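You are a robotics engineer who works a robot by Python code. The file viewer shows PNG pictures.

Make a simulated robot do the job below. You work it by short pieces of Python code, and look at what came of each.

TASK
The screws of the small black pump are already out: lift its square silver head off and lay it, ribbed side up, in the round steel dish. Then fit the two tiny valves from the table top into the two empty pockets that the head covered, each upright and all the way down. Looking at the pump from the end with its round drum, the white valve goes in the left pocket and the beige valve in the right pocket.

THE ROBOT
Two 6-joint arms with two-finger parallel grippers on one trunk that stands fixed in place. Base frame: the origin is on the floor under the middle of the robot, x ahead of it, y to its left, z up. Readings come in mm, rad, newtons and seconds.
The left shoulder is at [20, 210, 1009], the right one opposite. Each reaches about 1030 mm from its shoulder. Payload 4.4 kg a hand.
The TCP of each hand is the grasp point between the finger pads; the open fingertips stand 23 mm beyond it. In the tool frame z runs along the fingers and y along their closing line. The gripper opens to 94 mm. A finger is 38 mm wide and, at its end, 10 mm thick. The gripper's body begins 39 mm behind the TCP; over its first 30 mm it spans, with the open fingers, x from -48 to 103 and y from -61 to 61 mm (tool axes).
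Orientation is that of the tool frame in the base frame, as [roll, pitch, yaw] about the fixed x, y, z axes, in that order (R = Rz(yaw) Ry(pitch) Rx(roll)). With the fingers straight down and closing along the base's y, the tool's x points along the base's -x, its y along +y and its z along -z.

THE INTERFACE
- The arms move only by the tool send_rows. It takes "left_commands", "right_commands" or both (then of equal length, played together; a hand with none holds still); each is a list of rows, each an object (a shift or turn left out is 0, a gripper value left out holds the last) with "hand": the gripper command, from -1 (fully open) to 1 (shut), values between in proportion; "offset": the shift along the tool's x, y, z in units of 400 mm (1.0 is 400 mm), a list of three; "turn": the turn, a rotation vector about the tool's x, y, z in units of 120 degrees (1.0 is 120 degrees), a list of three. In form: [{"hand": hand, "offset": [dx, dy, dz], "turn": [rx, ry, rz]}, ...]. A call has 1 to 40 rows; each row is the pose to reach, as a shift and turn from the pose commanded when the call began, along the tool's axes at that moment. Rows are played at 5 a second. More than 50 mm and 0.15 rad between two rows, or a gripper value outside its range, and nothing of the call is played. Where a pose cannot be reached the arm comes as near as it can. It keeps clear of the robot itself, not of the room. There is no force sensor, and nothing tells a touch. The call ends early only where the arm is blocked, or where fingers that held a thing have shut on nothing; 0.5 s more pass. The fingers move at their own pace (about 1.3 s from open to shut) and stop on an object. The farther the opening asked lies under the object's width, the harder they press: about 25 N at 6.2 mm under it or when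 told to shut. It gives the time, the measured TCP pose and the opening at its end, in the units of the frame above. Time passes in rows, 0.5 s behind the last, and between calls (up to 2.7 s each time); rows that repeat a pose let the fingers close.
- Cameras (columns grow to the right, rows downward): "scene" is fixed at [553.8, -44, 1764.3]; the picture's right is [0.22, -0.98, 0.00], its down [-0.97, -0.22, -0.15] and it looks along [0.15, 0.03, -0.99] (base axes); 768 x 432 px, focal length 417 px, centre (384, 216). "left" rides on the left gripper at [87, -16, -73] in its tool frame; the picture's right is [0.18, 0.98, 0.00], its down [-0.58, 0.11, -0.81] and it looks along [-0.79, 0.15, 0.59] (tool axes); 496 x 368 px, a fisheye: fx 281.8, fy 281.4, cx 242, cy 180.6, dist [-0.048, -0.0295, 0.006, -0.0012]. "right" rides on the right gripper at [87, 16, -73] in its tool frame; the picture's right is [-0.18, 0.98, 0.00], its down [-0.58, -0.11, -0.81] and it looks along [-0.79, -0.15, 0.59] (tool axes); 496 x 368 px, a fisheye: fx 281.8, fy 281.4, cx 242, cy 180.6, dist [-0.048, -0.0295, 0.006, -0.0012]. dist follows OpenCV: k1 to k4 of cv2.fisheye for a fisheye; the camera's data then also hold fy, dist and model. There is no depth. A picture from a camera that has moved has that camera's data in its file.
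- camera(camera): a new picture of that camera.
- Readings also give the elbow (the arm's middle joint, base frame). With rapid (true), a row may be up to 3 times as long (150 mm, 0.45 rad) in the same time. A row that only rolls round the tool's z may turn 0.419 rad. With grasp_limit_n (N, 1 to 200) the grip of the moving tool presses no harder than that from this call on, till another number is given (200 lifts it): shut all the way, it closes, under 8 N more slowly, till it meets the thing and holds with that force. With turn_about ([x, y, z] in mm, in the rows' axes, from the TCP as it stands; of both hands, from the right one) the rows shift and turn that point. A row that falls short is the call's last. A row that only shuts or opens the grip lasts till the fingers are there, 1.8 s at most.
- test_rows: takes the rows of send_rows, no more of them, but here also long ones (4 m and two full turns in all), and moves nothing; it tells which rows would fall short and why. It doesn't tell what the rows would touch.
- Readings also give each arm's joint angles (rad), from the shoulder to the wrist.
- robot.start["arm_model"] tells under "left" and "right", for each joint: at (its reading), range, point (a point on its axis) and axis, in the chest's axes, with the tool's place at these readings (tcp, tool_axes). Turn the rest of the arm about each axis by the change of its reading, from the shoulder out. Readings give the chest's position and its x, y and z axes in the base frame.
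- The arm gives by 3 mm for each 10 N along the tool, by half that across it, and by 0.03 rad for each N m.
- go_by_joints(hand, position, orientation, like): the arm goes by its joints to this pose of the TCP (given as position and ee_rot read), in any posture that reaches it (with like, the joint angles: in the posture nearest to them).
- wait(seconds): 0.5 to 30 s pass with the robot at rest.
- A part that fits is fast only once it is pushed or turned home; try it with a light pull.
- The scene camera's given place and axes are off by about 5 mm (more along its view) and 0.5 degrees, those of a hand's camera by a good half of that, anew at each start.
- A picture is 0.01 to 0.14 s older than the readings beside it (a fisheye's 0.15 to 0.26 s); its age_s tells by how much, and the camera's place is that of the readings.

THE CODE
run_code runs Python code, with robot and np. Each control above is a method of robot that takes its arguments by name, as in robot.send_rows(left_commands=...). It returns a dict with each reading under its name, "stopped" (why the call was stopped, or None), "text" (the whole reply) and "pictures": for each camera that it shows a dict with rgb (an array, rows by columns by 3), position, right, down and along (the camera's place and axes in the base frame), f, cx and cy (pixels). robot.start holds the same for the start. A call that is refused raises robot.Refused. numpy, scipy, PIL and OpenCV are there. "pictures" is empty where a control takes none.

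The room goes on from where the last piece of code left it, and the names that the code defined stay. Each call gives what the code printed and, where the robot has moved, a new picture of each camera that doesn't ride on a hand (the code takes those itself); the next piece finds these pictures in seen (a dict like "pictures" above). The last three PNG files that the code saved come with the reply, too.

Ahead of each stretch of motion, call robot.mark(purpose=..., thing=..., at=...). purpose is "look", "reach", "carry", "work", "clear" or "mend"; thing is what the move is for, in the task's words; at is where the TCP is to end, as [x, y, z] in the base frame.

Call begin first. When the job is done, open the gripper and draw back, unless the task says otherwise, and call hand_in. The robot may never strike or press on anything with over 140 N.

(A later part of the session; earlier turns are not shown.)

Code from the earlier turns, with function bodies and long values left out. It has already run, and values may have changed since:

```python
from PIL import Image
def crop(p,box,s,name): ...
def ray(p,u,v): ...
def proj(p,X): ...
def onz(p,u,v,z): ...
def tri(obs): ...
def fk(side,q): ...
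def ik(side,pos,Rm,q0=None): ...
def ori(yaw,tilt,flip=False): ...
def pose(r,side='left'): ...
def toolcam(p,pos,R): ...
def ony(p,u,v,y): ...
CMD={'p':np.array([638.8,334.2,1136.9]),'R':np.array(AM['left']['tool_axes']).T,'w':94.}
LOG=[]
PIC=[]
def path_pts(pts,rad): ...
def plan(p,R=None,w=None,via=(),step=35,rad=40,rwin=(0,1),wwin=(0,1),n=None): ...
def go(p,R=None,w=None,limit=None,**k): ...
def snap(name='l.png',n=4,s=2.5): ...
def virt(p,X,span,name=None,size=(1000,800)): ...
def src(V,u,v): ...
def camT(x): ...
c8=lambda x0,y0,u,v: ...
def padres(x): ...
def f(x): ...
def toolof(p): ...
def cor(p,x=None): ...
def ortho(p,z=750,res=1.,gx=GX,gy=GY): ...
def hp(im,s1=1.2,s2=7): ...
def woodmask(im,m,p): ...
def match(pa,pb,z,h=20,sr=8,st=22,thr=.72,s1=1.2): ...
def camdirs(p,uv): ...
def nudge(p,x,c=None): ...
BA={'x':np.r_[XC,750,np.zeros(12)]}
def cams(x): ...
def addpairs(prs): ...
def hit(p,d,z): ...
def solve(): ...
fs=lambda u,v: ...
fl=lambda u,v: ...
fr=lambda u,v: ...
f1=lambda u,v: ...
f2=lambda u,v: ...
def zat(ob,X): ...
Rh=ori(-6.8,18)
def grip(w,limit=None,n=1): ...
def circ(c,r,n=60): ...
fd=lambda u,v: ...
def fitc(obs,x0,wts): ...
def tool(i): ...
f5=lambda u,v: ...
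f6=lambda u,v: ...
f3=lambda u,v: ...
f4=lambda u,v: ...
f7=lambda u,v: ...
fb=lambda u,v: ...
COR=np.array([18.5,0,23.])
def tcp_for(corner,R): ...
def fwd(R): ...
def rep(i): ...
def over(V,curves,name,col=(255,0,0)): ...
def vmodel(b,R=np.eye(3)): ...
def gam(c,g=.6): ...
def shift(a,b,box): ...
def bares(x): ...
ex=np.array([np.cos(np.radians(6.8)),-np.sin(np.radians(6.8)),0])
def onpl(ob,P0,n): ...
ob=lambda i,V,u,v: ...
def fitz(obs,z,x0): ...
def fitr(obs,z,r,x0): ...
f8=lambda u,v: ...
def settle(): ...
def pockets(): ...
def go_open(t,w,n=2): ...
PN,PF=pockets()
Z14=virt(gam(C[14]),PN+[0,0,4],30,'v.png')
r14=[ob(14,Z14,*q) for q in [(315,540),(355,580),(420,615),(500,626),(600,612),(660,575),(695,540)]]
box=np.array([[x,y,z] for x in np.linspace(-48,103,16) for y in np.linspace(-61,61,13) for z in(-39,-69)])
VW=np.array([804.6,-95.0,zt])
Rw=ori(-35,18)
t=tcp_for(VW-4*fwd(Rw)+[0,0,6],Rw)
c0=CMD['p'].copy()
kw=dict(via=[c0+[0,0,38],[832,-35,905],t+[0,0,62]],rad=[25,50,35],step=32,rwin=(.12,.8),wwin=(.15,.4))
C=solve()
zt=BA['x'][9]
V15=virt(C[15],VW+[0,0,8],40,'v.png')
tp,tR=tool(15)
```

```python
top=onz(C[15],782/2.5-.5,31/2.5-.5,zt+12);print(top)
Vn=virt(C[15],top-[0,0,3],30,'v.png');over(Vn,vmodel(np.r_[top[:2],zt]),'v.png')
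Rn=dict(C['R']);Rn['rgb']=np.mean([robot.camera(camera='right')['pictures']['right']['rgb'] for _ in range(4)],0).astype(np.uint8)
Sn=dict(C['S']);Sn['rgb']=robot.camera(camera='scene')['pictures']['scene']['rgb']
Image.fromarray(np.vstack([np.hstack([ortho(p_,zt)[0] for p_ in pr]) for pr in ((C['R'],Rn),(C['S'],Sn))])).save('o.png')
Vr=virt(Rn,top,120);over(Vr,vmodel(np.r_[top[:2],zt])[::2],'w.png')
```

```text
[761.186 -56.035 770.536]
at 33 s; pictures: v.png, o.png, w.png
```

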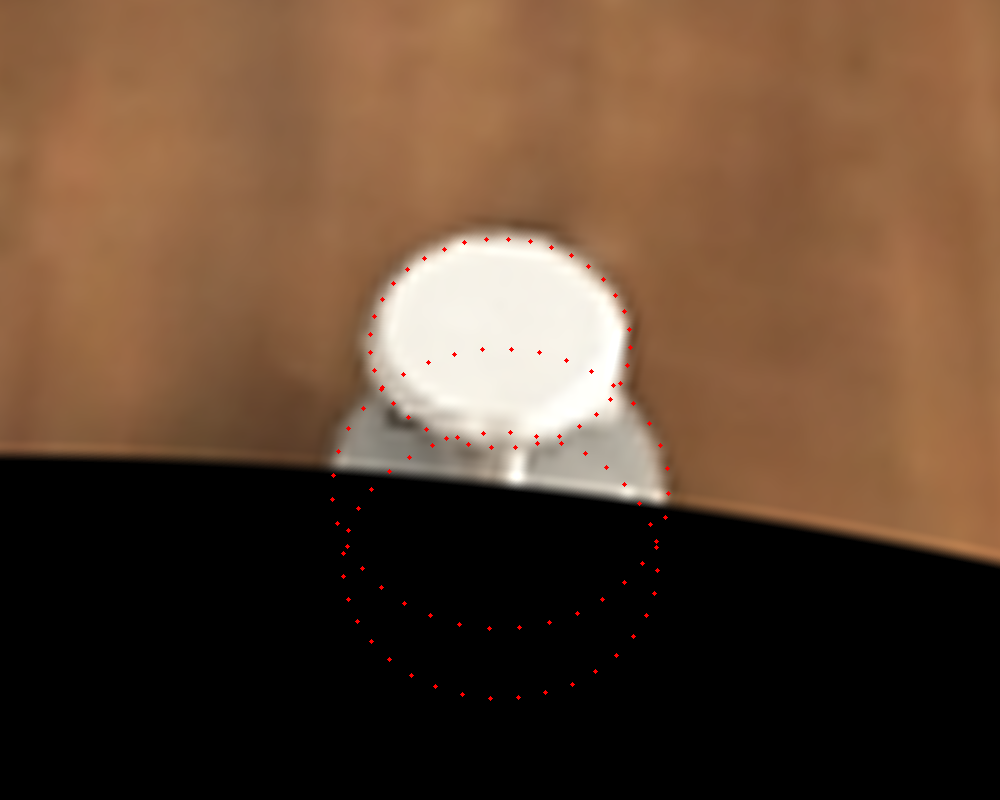

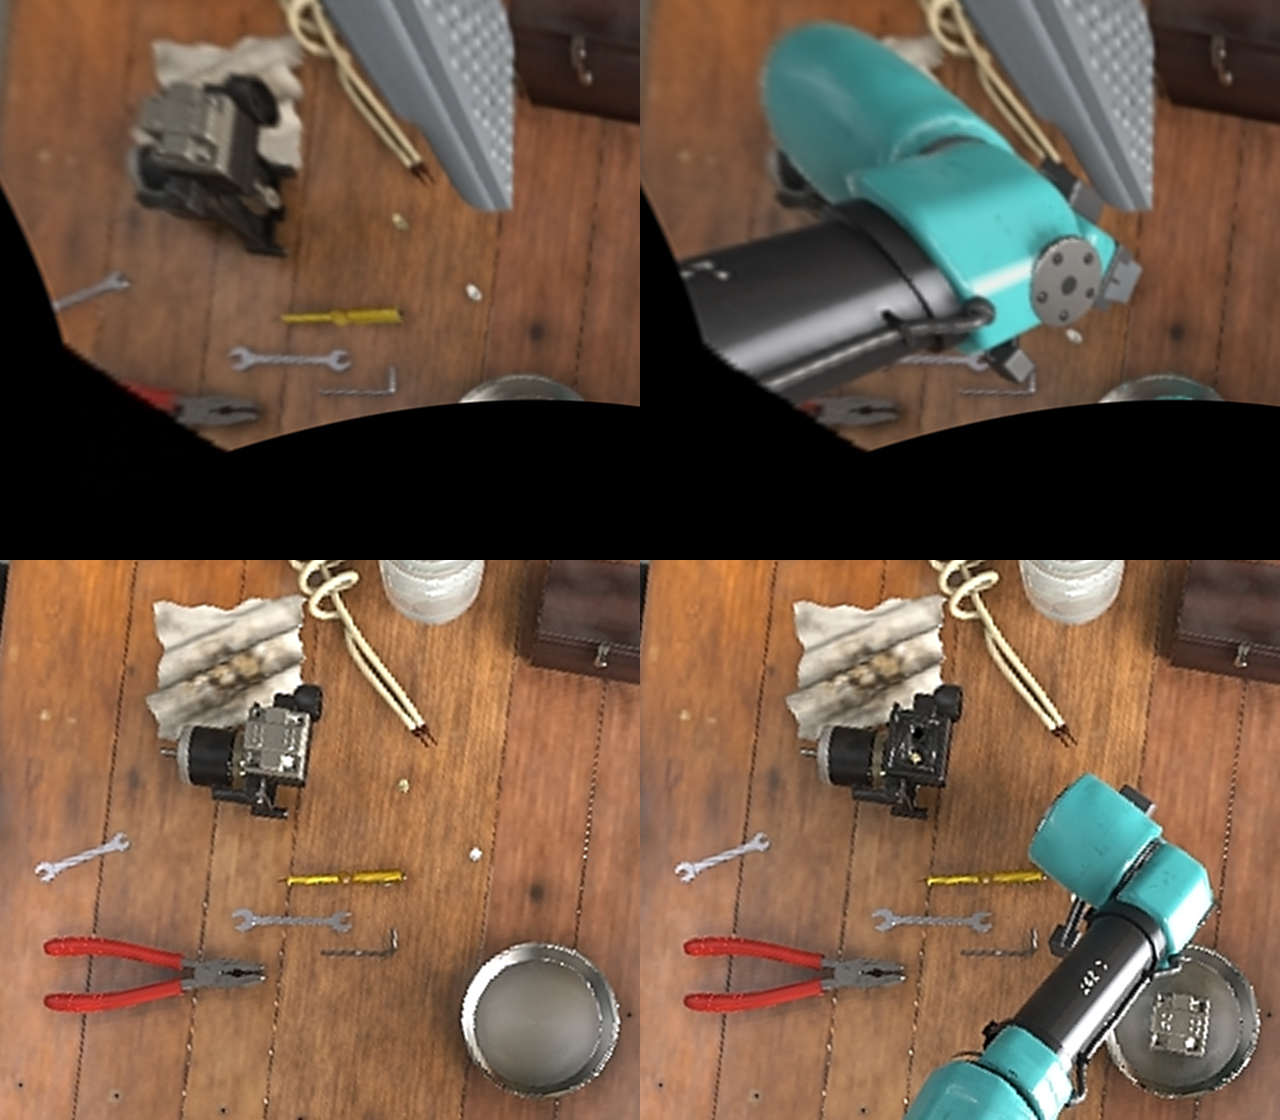

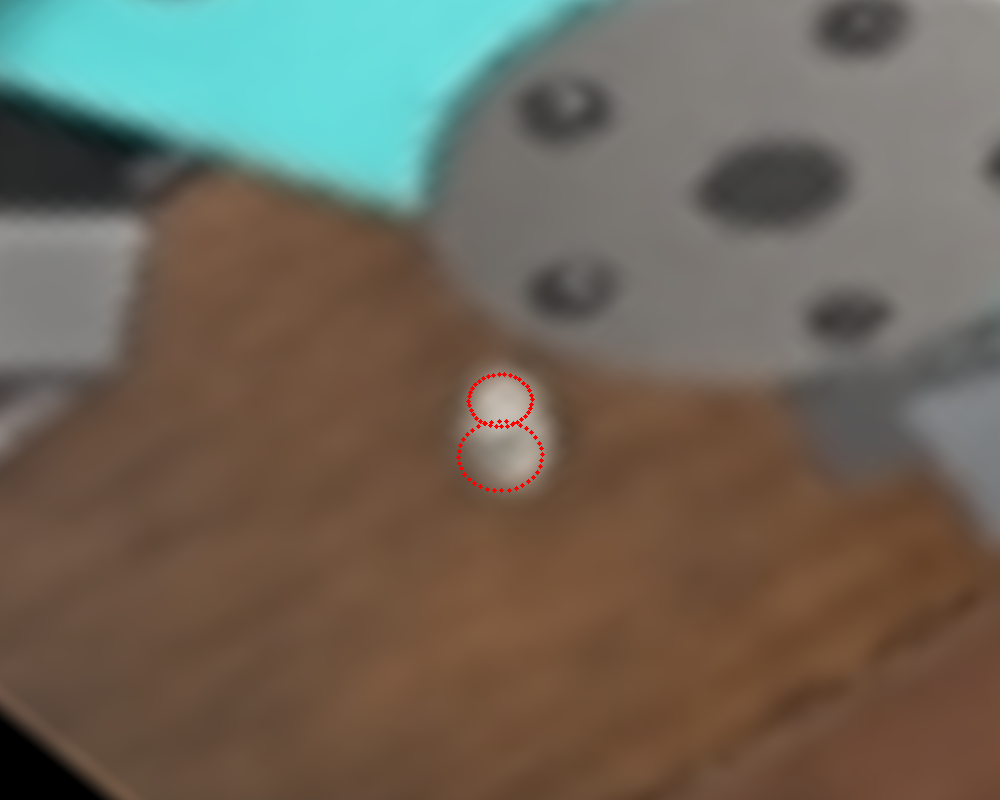

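```python
VW=np.r_[top[:2],zt];t=tcp_for(VW-4*fwd(Rw)+[0,0,6],Rw)-[0,.5,-1.5];c0=CMD['p'].copy()
robot.mark(purpose='reach',thing='white valve',at=t.round(1).tolist())
go(t+[0,0,5],Rw,18,via=[c0+[-8,7,20],t+[0,0,25]],rad=14,step=18,wwin=(.2,.4));settle();p=snap()
addpairs([(0,16),(15,16),('R',16),('S',16),(7,16)]);C=solve();rep(16);zt=BA['x'][9]
V16=virt(C[16],VW+[0,0,8],40,'v.png');tp,tR=tool(16)
over(V16,vmodel(np.r_[VW[:2],zt])+[np.array([tp+tR@[18.5,s*(LOG[-1]['w']/2+.5),23] for s in(-1,1)])],'w.png')
```

```text
t 34.3 stopped None cmd [766.5   -60.256 798.628] meas-cmd [-0.2   -1.844 -2.328] rot err [ 0.001 -0.002 -0.001] open 17.7 q [-0.375, 1.199, 0.0, 1.319, -0.531, 0.499, 0.169]
t 34.8 meas-cmd [-0.2   -1.944 -2.028] [-0.375, 1.197, 0.0, 1.319, -0.529, 0.499, 0.169]
pic 16 cam in tool [ 88.111 -16.098 -73.541] [-0.793  0.147  0.592] diff 1.599803865708275
(0, 16) 18; (15, 16) 28; ('R', 16) 30; ('S', 16) 34; (7, 16) 9; 
rms 0.6587866121260831 mount [  4.116  -2.687  -2.643   0.001  -0.002   0.003  18.596 -28.182   0.584
 758.645] sd [0.318 0.129 0.35  0.    0.    0.001 0.114 0.222 0.125 0.447]
S,R [ 4.622 -5.973  3.843 -0.004  0.012  0.009 -3.581 -0.098  2.225  0.006
 -0.002 -0.   ]
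[[ 0.116 -0.83  -0.072 -0.    -0.001 -0.   ]
 [-0.644 -0.726 -0.87  -0.001 -0.     0.   ]
 [-0.1    0.345 -1.095 -0.001 -0.001  0.001]
 [ 1.025  0.37  -1.384 -0.001 -0.     0.   ]]
true-cmd [-0.435 -0.835 -3.008] [-0.    -0.001 -0.003] corner [757.509 -55.062 768.021]
at 35 s; pictures: scene, l.png, v.png, w.png
```

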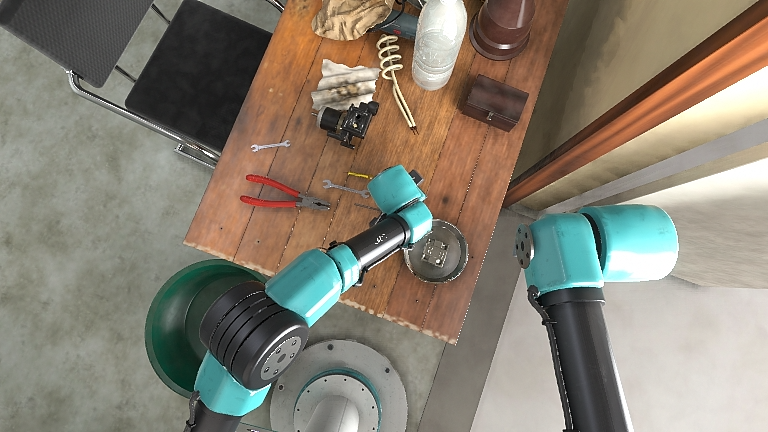

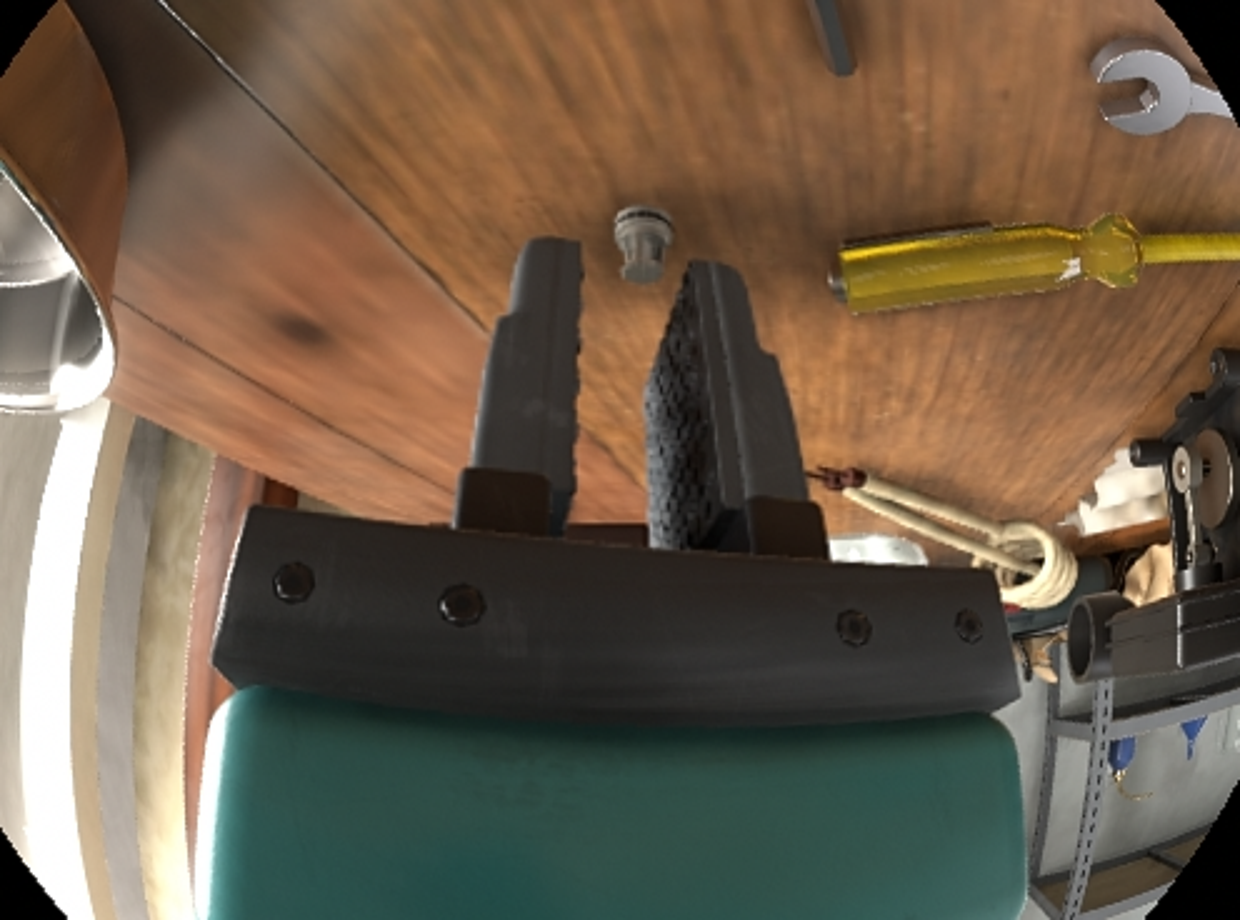

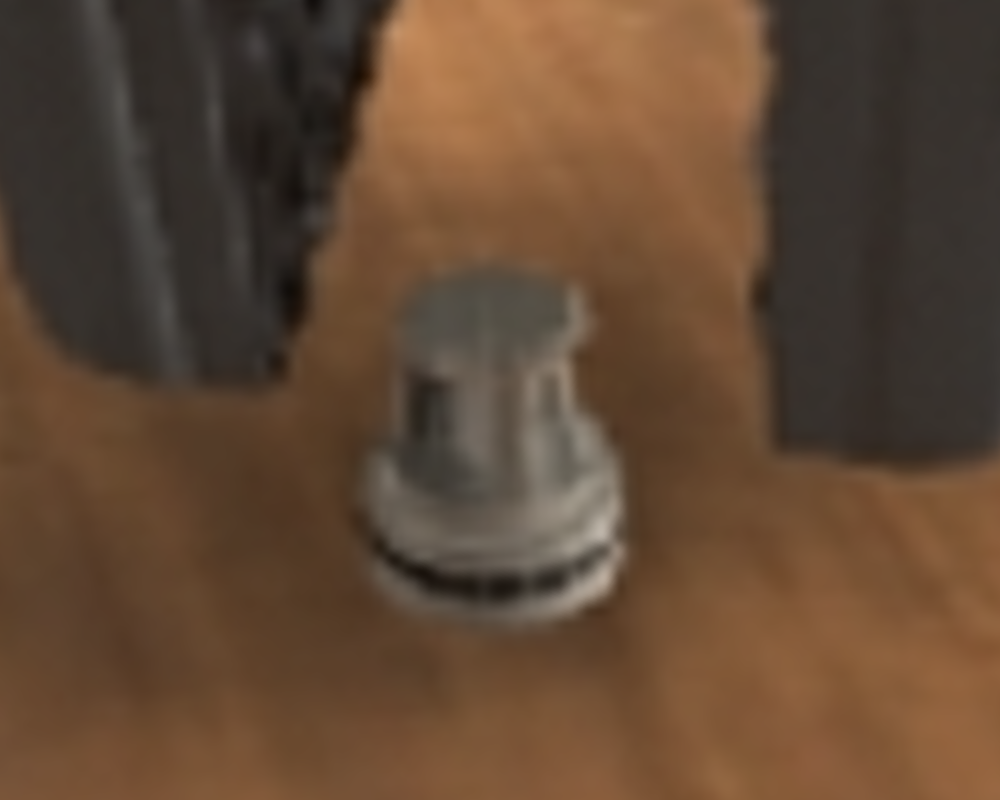

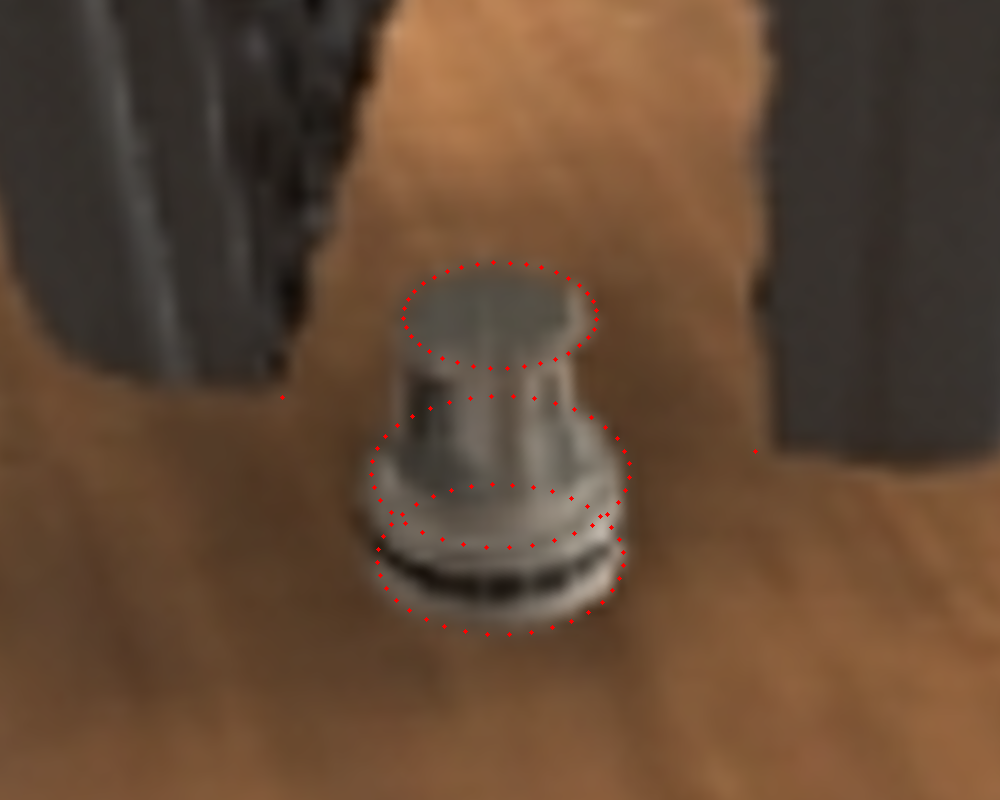

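```python
top=onz(*ob(16,V16,492,315),zt+12);tt=tR.T@(top-tp);print(top,tt,tri([ob(16,V16,492,315),ob(15,Vn,499,338)]))
cn=tp+tR@COR;d=(tt[1]+.35)*tR[:,1]+((top-cn)@fwd(tR)-4)*fwd(tR)+[0,0,zt+6-cn[2]];print(d)
t=CMD['p']+d
robot.mark(purpose='reach',thing='white valve',at=t.round(1).tolist())
go(t,w=14,n=3);grip(0,10)
p=snap();addpairs([(0,17),(15,17),(16,17),('R',17),('S',17)]);C=solve();rep(17);zt=BA['x'][9]
b=np.r_[top[:2],zt];V17=virt(C[17],b+[0,0,8],40,'v.png');over(V17,vmodel(b),'w.png')
```

```text
[761.242 -55.717 770.645] [14.427  1.614 21.567] (array([761.384, -55.94 , 770.413]), [[-0.3, -0.2], [0.5, 0.3]])
[ 0.664  1.935 -3.376]
t 35.9 stopped None cmd [767.164 -58.321 795.252] meas-cmd [-0.264  0.721 -1.952] rot err [ 0.001 -0.002 -0.001] open 15.0 q [-0.368, 1.203, 0.0, 1.312, -0.527, 0.499, 0.159]
t 36.8 None meas-cmd [-0.364  0.521 -1.752] rot err [ 0.001 -0.002 -0.001] open 7.5
pic 17 cam in tool [ 85.29  -16.413 -72.412] [-0.792  0.147  0.592] diff 4.384136497779336
(0, 17) 24; (15, 17) 29; (16, 17) 48; ('R', 17) 40; ('S', 17) 44; 
rms 0.6541268332693959 mount [  4.249  -2.711  -2.772   0.001  -0.002   0.003  18.626 -28.252   0.628
 758.792] sd [0.312 0.127 0.343 0.    0.    0.001 0.113 0.219 0.123 0.437]
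S,R [ 5.048 -6.664  4.049 -0.003  0.013  0.009 -3.792 -0.165  2.336  0.006
 -0.002 -0.001]
[[-0.663 -0.794 -0.804 -0.001 -0.     0.   ]
 [-0.211  0.196 -1.04  -0.    -0.001  0.001]
 [ 1.106  0.186 -1.343 -0.001 -0.     0.001]
 [ 0.309  1.333 -1.069 -0.001 -0.     0.001]]
true-cmd [ 0.974  0.585 -2.635] [-0.    -0.001 -0.002] corner [759.578 -51.71  765.018]
at 37 s; pictures: scene, l.png, v.png, w.png
```

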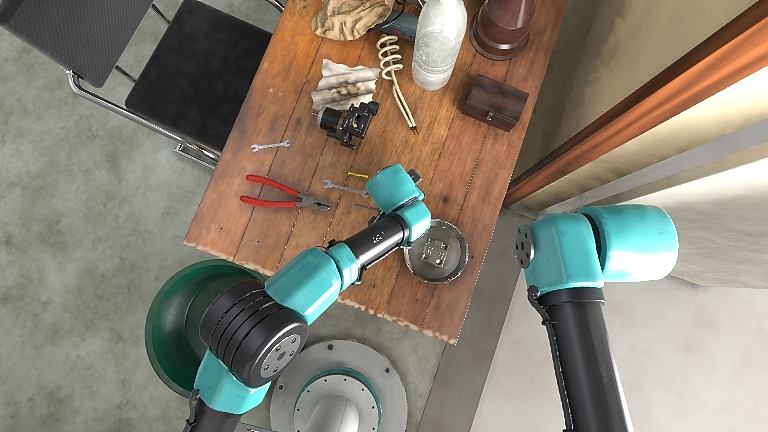

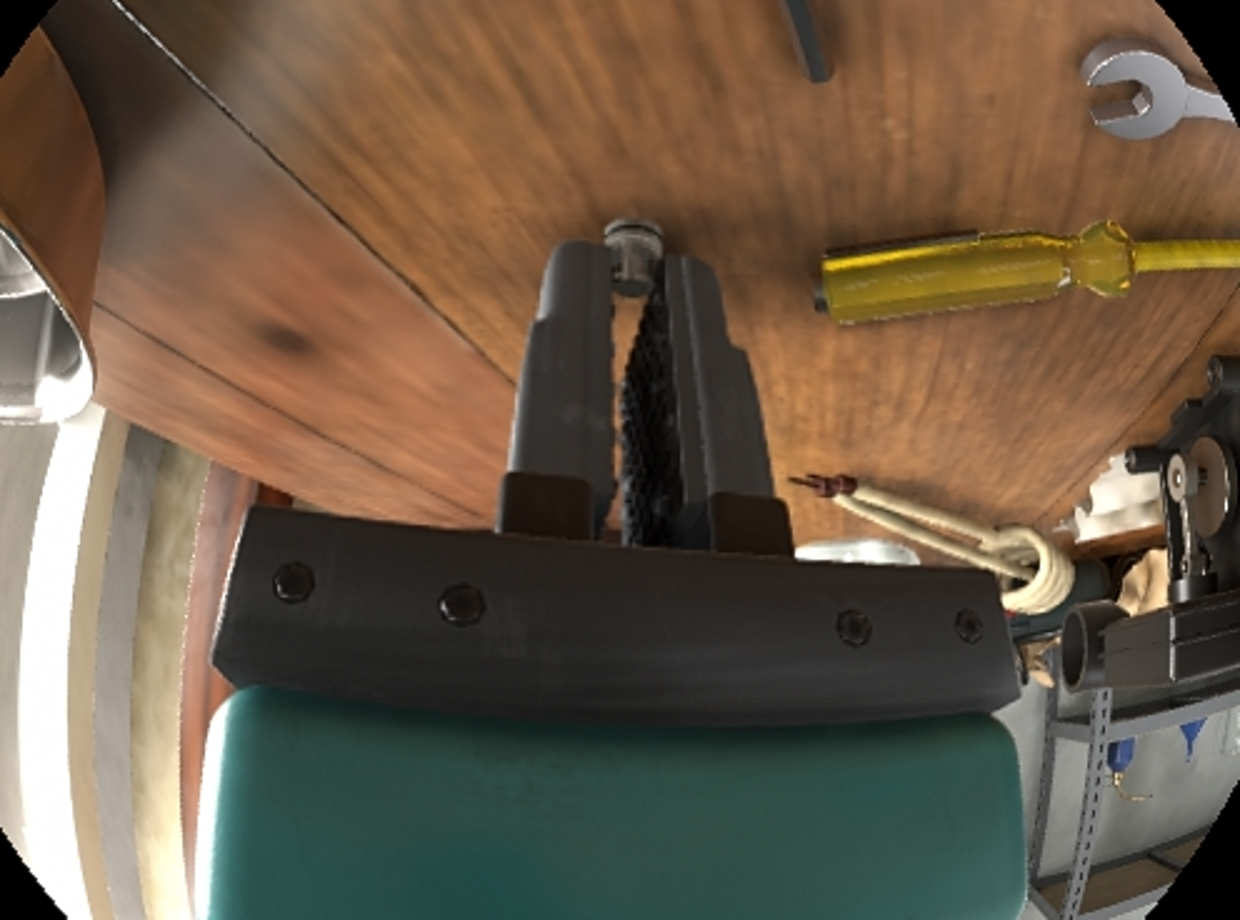

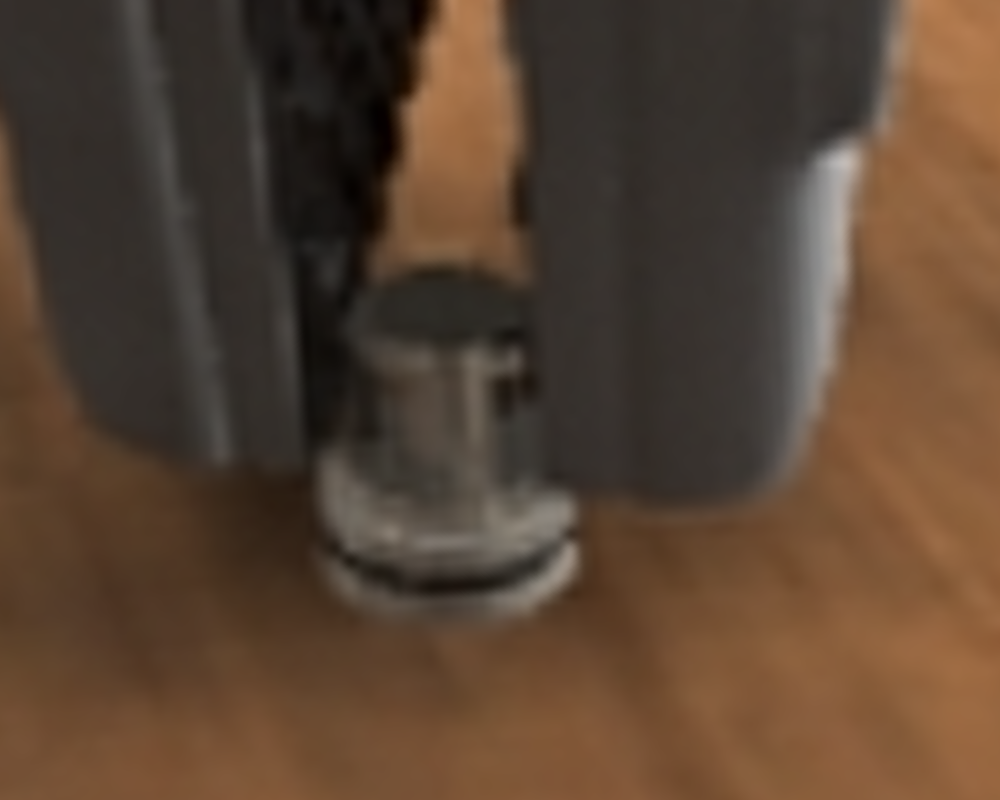

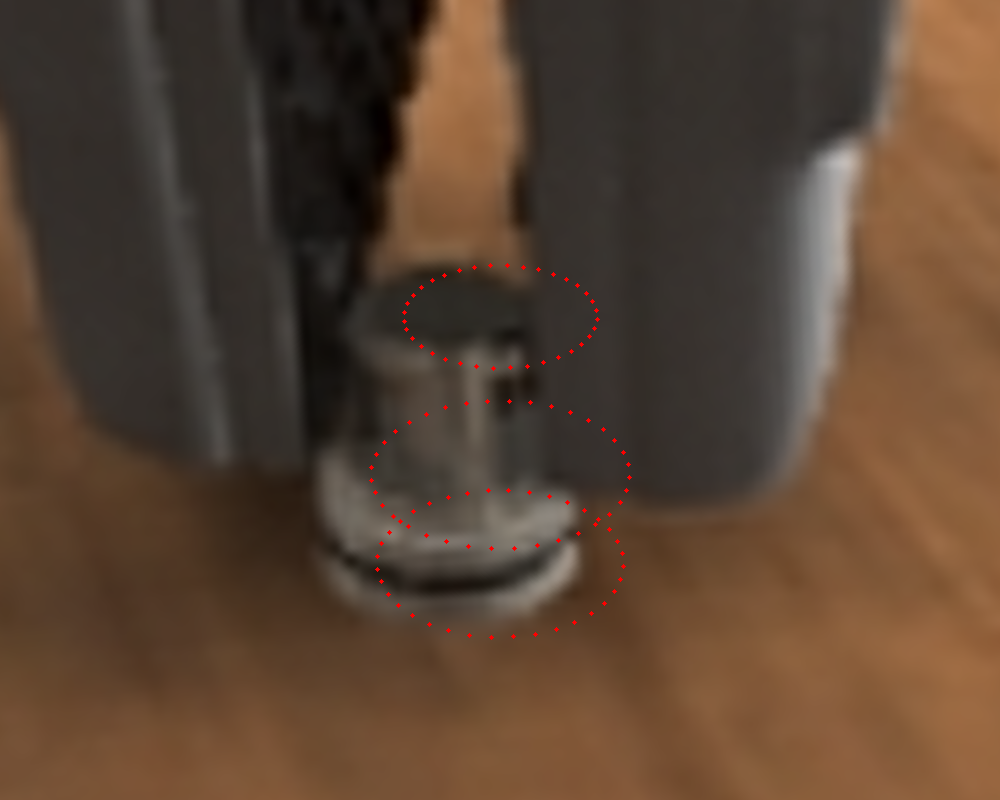

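```python
def held():
    zt=BA['x'][9];tp,tR=tool(17)
    e=[ob(17,V17,*q) for q in [(320,562),(345,598),(400,622),(450,629),(500,622),(555,598),(581,560)]]
    vb=np.r_[fitr(e,zt+.2,5.35,[762,-54]),zt];top=onz(*ob(17,V17,448,314),zt+12)
    print('free fit',fitz(e,zt+.2,[762,-54,5]),'base',vb,'top',top)
    return tR.T@(vb-tp),tR.T.copy()
VT,VR=held();print(VT);PN,PF=pockets()
PF2=np.r_[fitr([ob(14,Z14,*q) for q in [(460,195),(545,232),(620,236),(690,230)]],PN[2],5.8,[896,89]),PN[2]];print(PN,PF,PF2,PN+22*ex)
t=PN+22*ex+[0,0,11]-Rh@VT;c0=CMD['p'].copy();print(t)
kw=dict(via=[c0+[0,0,85],[850,40,915],[t[0],t[1],915]],rad=[55,40,18],step=34,rwin=(.12,.8))
print(robot.test_rows(left_commands=plan(t,Rh,**kw)[0])['text'])
robot.mark(purpose='carry',thing='white valve',at=(t-[0,0,15]).round(1).tolist())
go(t,Rh,**kw);settle();p=snap()
addpairs([(0,18),(3,18),(11,18),(12,18),(2,18)]);C=solve();rep(18);tp,tR=tool(18);PN,PF=pockets();VT,VR=held();vb=tp+tR@VT;print('valve bottom',vb,'pocket',PF,PN+22*ex)
Z18=virt(gam(C[18],.7),PF+[-4,0,5],45,'v.png');over(Z18,[circ(PN,5.8),circ(PN+22*ex,5.8)]+vmodel(vb,tR@VR)[::2],'w.png')
```

```text
free fit (array([762.738, -54.174,   5.476]), np.float64(0.05)) base [762.598 -54.107 758.792] top [762.214 -53.916 770.792]
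[16.768 -0.223 30.111]
[873.265  91.701 847.369] [894.933  88.779 847.369] [895.374  89.106 847.369] [895.11   89.096 847.369]
[901.732  88.532 892.188]
every row is in reach
t 39.8 stopped None cmd [901.732  88.532 892.188] meas-cmd [ 0.668  0.068 -0.388] rot err [ 0.003 -0.001 -0.001] open 7.5 q [-0.227, 1.326, 0.0, 0.606, -0.435, 1.0, 0.248]
t 40.3 meas-cmd [ 0.568 -0.032 -0.388] [-0.227, 1.326, 0.0, 0.607, -0.435, 1.0, 0.248]
pic 18 cam in tool [ 87.267 -15.243 -72.77 ] [-0.793  0.146  0.591] diff 4.283541885811126
(0, 18) 53; (3, 18) 55; (11, 18) 54; (12, 18) 52; (2, 18) 51; 
rms 0.6587037315857504 mount [  4.268  -2.728  -2.794   0.001  -0.002   0.003  18.63  -28.264   0.637
 758.902] sd [0.312 0.127 0.343 0.    0.    0.001 0.113 0.219 0.123 0.431]
S,R [ 5.069 -6.719  4.107 -0.003  0.013  0.009 -3.786 -0.096  2.401  0.006
 -0.002 -0.   ]
[[-0.205  0.267 -0.951 -0.    -0.001  0.001]
 [ 1.11   0.251 -1.253 -0.001 -0.     0.001]
 [ 0.312  1.398 -0.979 -0.001 -0.     0.001]
 [-0.04  -1.369 -1.635 -0.001 -0.     0.001]]
true-cmd [ 0.225 -0.804 -2.052] [ 0.002 -0.001 -0.003] corner [891.57   89.059 862.539]
free fit (array([762.711, -54.093,   5.475]), np.float64(0.05)) base [762.571 -54.027 758.902] top [762.186 -53.835 770.902]
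valve bottom [895.33   88.38  856.332] pocket [894.904  88.857 847.471] [895.081  89.174 847.471]
at 40 s; pictures: scene, l.png, v.png, w.png
```

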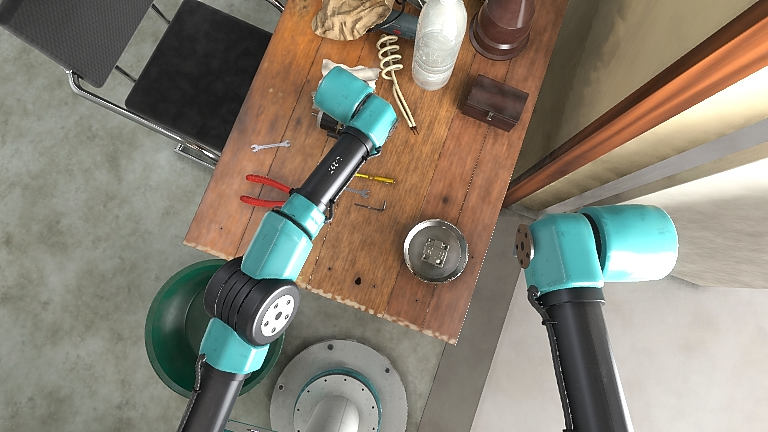

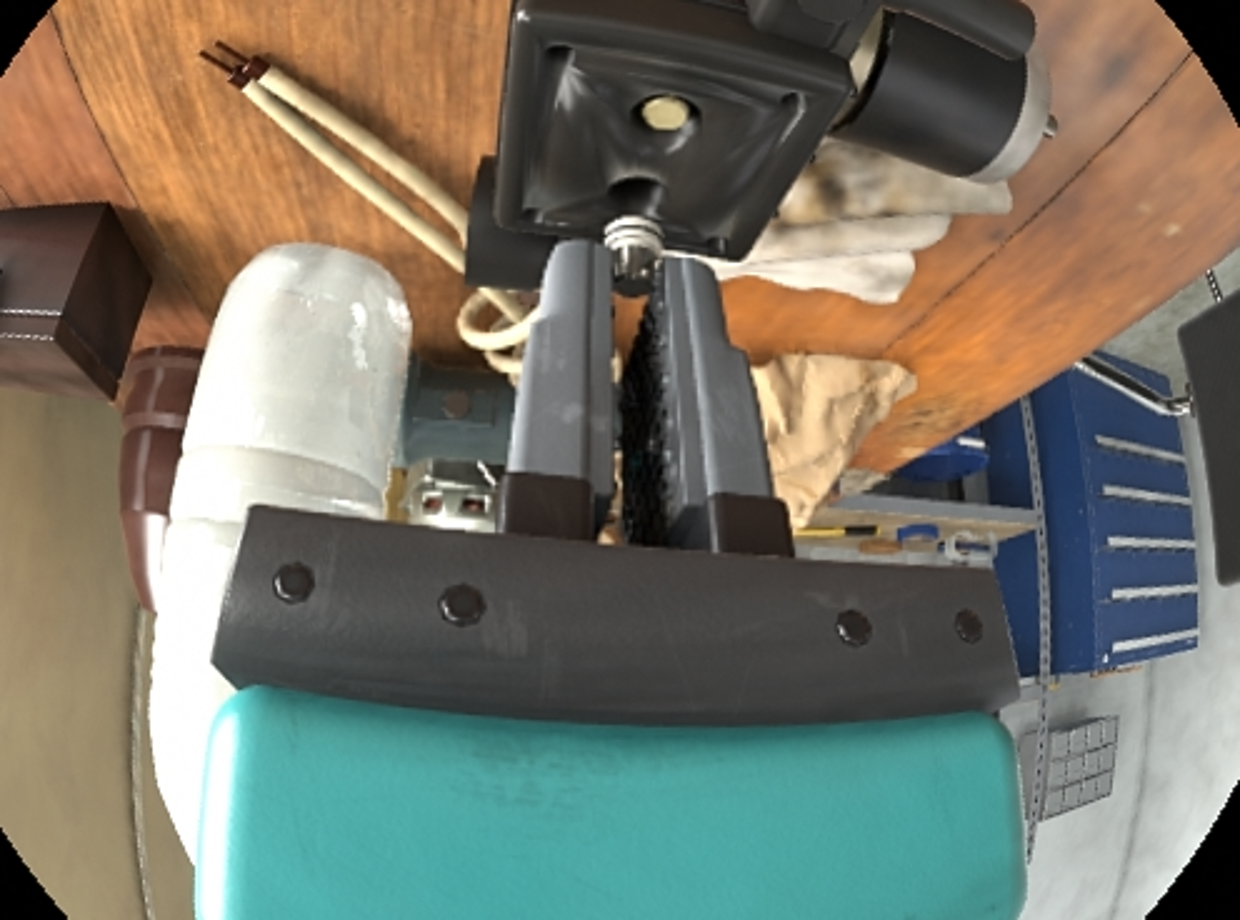

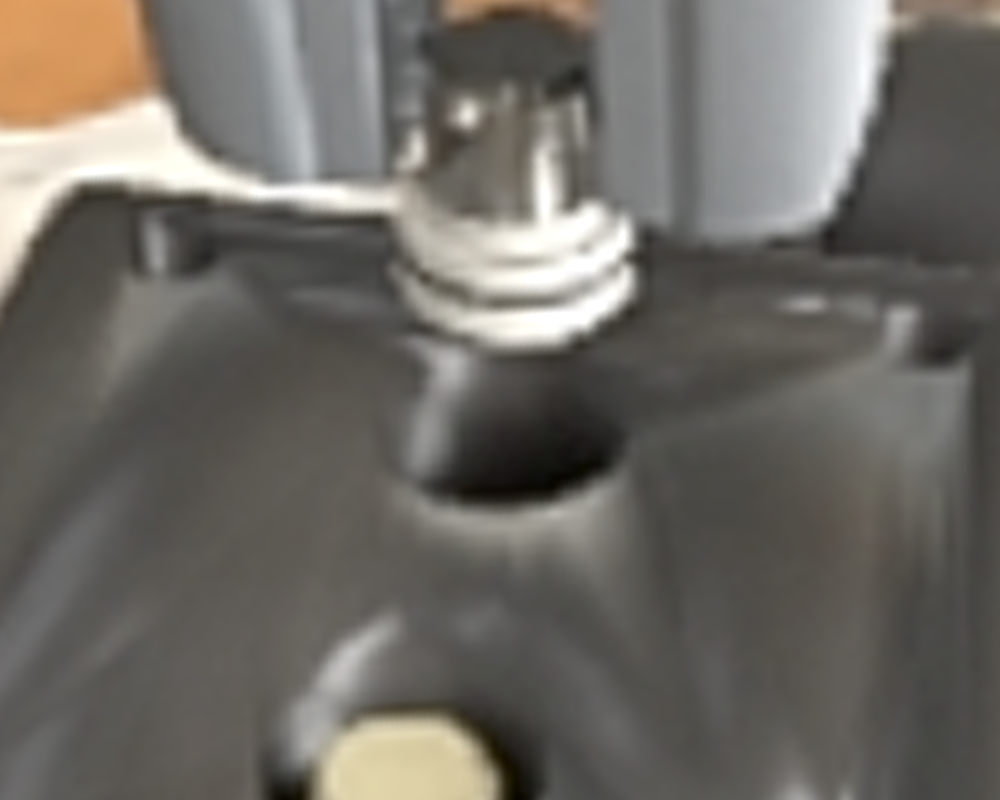

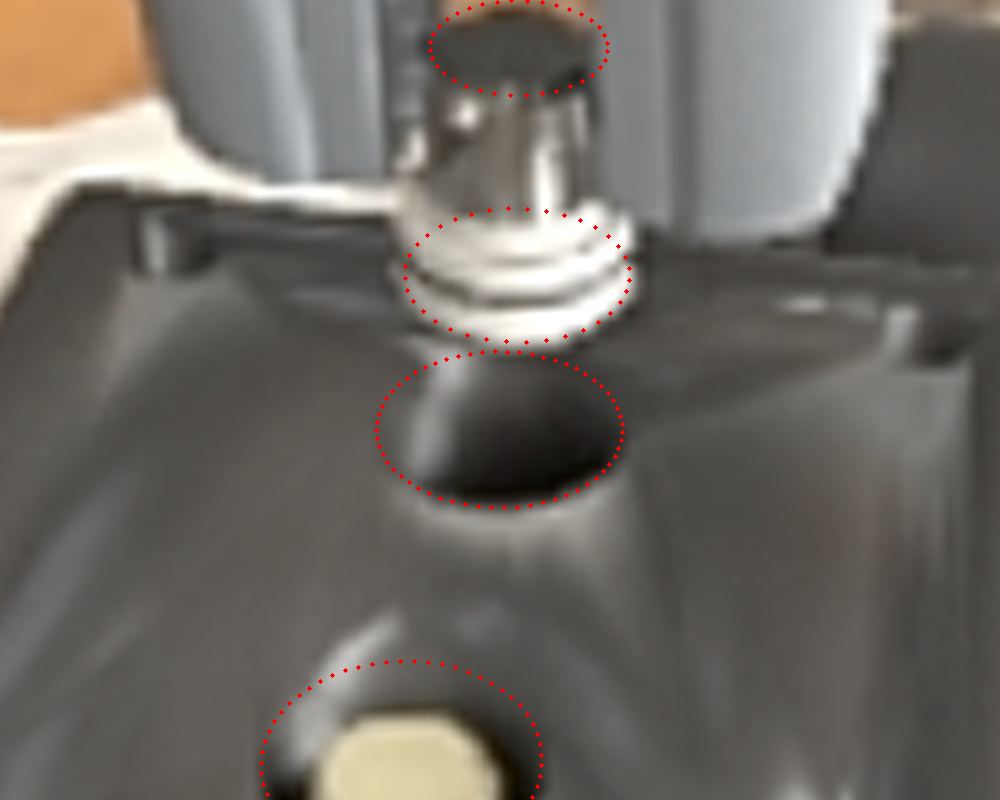

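```python
st=np.radians(.1)
for i in (3,11,12,13,14,18,9,15,16,17):
    l=PIC[i]['log'];qq=np.round(np.array(l['q'])/st);qi=ik('left',l['cp'],l['cR'],l['q'])[0]/st
    print(i,'ba-fk',tool(i)[0]-fk('left',qq*st)[0],'ba-cmd',tool(i)[0]-l['cp'],'q-ik',(qq-qi).round(1),'ba-meas',tool(i)[0]-l['p'])
r18=[ob(18,Z18,*q) for q in [(392,465),(425,492),(470,503),(520,504),(570,492),(605,470),(628,435)]]
print(fitz(r18,PN[2],[895,89,5.8]),fitr(r18,PN[2],5.8,[895,89]))
e18=[ob(18,Z18,*q) for q in [(393,270),(410,312),(460,338),(520,348),(575,338),(615,312),(636,278)]]
print('valve',fitz(e18,vb[2]+.2,[895,89,5.4]),vb)
```

```text
3 ba-fk [-0.682 -0.113 -1.123] ba-cmd [-0.524 -0.16  -0.807] q-ik [-0.3 -0.   0.   0.2 -1.9 -0.1  2.5] ba-meas [-1.324  0.14  -1.107]
11 ba-fk [-0.569 -1.067 -0.031] ba-cmd [ 0.78  -0.628 -0.634] q-ik [  0.3   5.    0.  -10.9   1.5   8.2  -3.9] ba-meas [-0.451 -0.117  0.267]
12 ba-fk [-0.92  -0.975 -0.884] ba-cmd [-0.011 -0.475 -0.94 ] q-ik [ 0.2  2.7  0.  -6.3  0.6  4.9 -2.6] ba-meas [ 0.337 -0.612  0.202]
13 ba-fk [-0.504 -0.822  0.07 ] ba-cmd [-0.658 -1.116 -0.385] q-ik [-0.3  1.6  0.  -3.   0.4  4.  -1.8] ba-meas [-1.315 -0.048 -1.843]
14 ba-fk [-0.934 -0.772 -1.17 ] ba-cmd [-1.243  0.207  0.298] q-ik [ 0.1 -1.4  0.   0.5  0.2  1.8 -0.9] ba-meas [-1.3   -0.425 -1.36 ]
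18 ba-fk [-0.679 -0.276 -0.599] ba-cmd [ 0.225 -0.804 -2.052] q-ik [ 0.   3.9  0.  -6.2 -0.2  1.9 -3.1] ba-meas [-0.343 -0.773 -1.664]
9 ba-fk [-0.545  0.225 -0.542] ba-cmd [-0.037 -0.884 -1.405] q-ik [ -0.7   6.4   0.  -13.1   2.1   8.3  -4.4] ba-meas [ 0.605 -0.902 -0.914]
15 ba-fk [-0.67   0.796 -1.074] ba-cmd [-0.108  0.636 -1.741] q-ik [ 0.2  0.7  0.  -0.2 -1.5 -2.1 -0.5] ba-meas [-1.294 -0.185 -0.824]
16 ba-fk [ 0.185  0.723 -1.073] ba-cmd [-0.35  -0.954 -2.878] q-ik [-0.7  1.7  0.   0.9 -3.3 -2.6  3.6] ba-meas [-0.15  0.99 -0.85]
17 ba-fk [ 0.233  0.66  -0.195] ba-cmd [ 0.976  0.651 -2.545] q-ik [ 0.8  2.5  0.  -1.8 -0.9 -1.2 -0.8] ba-meas [ 1.34   0.129 -0.794]
(array([895.472,  89.141,   6.045]), np.float64(0.13)) [895.176  89.064]
valve (array([895.073,  88.502,   5.475]), np.float64(0.11)) [895.33   88.38  856.332]
at 40 s; pictures: none, as the robot has not moved
```

```python
PFc=np.array([895.2,89.06,PN[2]]);d=PFc+[0,0,2]-np.array([895.15,88.47,vb[2]]);print(d)
robot.mark(purpose='carry',thing='white valve',at=(CMD['p']+d-[0,0,7]).round(1).tolist())
go(CMD['p']+d,n=4);settle();p=snap()
addpairs([(0,19),(3,19),(18,19),(12,19)]);C=solve();rep(19);tp,tR=tool(19);PN,PF=pockets();VT,VR=held();vb=tp+tR@VT
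def farp(): return np.r_[fitr([ob(18,Z18,*q) for q in [(392,465),(425,492),(470,503),(520,504),(570,492),(605,470),(628,435)]],PN[2],5.8,[895,89]),PN[2]]
PFc=farp();print('valve bottom',vb,'pocket',PFc)
Z19=virt(gam(C[19],.7),PFc+[0,0,4],30,'v.png');over(Z19,[circ(PFc,5.8),circ(vb+[0,0,.2],5.4)],'w.png')
```

```text
[ 0.05   0.59  -6.861]
t 41.5 stopped None cmd [901.782  89.122 885.327] meas-cmd [ 0.918  0.978 -1.327] rot err [ 0.001 -0.001 -0.001] open 7.5 q [-0.222, 1.325, 0.0, 0.627, -0.44, 0.983, 0.253]
t 42.0 meas-cmd [ 0.918  1.078 -1.327] [-0.222, 1.325, 0.0, 0.627, -0.44, 0.983, 0.253]
pic 19 cam in tool [ 86.468 -16.671 -73.041] [-0.793  0.146  0.591] diff 1.2684994448340345
(0, 19) 52; (3, 19) 53; (18, 19) 55; (12, 19) 56; 
rms 0.6631438067639511 mount [  4.286  -2.72   -2.81    0.001  -0.002   0.003  18.634 -28.272   0.641
 758.921] sd [0.312 0.126 0.343 0.    0.    0.001 0.113 0.219 0.123 0.425]
S,R [ 5.042 -6.781  4.406 -0.003  0.013  0.009 -3.833 -0.142  2.53   0.006
 -0.002 -0.001]
[[ 1.146  0.241 -1.221 -0.001 -0.     0.001]
 [ 0.349  1.389 -0.948 -0.001 -0.     0.001]
 [ 0.083 -1.382 -1.575 -0.001 -0.     0.001]
 [-1.528  0.034 -1.125  0.002 -0.     0.   ]]
true-cmd [-0.416  0.186 -1.991] [ 0.002 -0.001 -0.003] corner [890.98   90.63  855.738]
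free fit (array([762.76 , -54.105,   5.477]), np.float64(0.05)) base [762.619 -54.038 758.921] top [762.24  -53.85  770.921]
valve bottom [894.751  89.954 849.52 ] pocket [895.299  89.054 847.525]
at 42 s; pictures: scene, l.png, v.png, w.png
```

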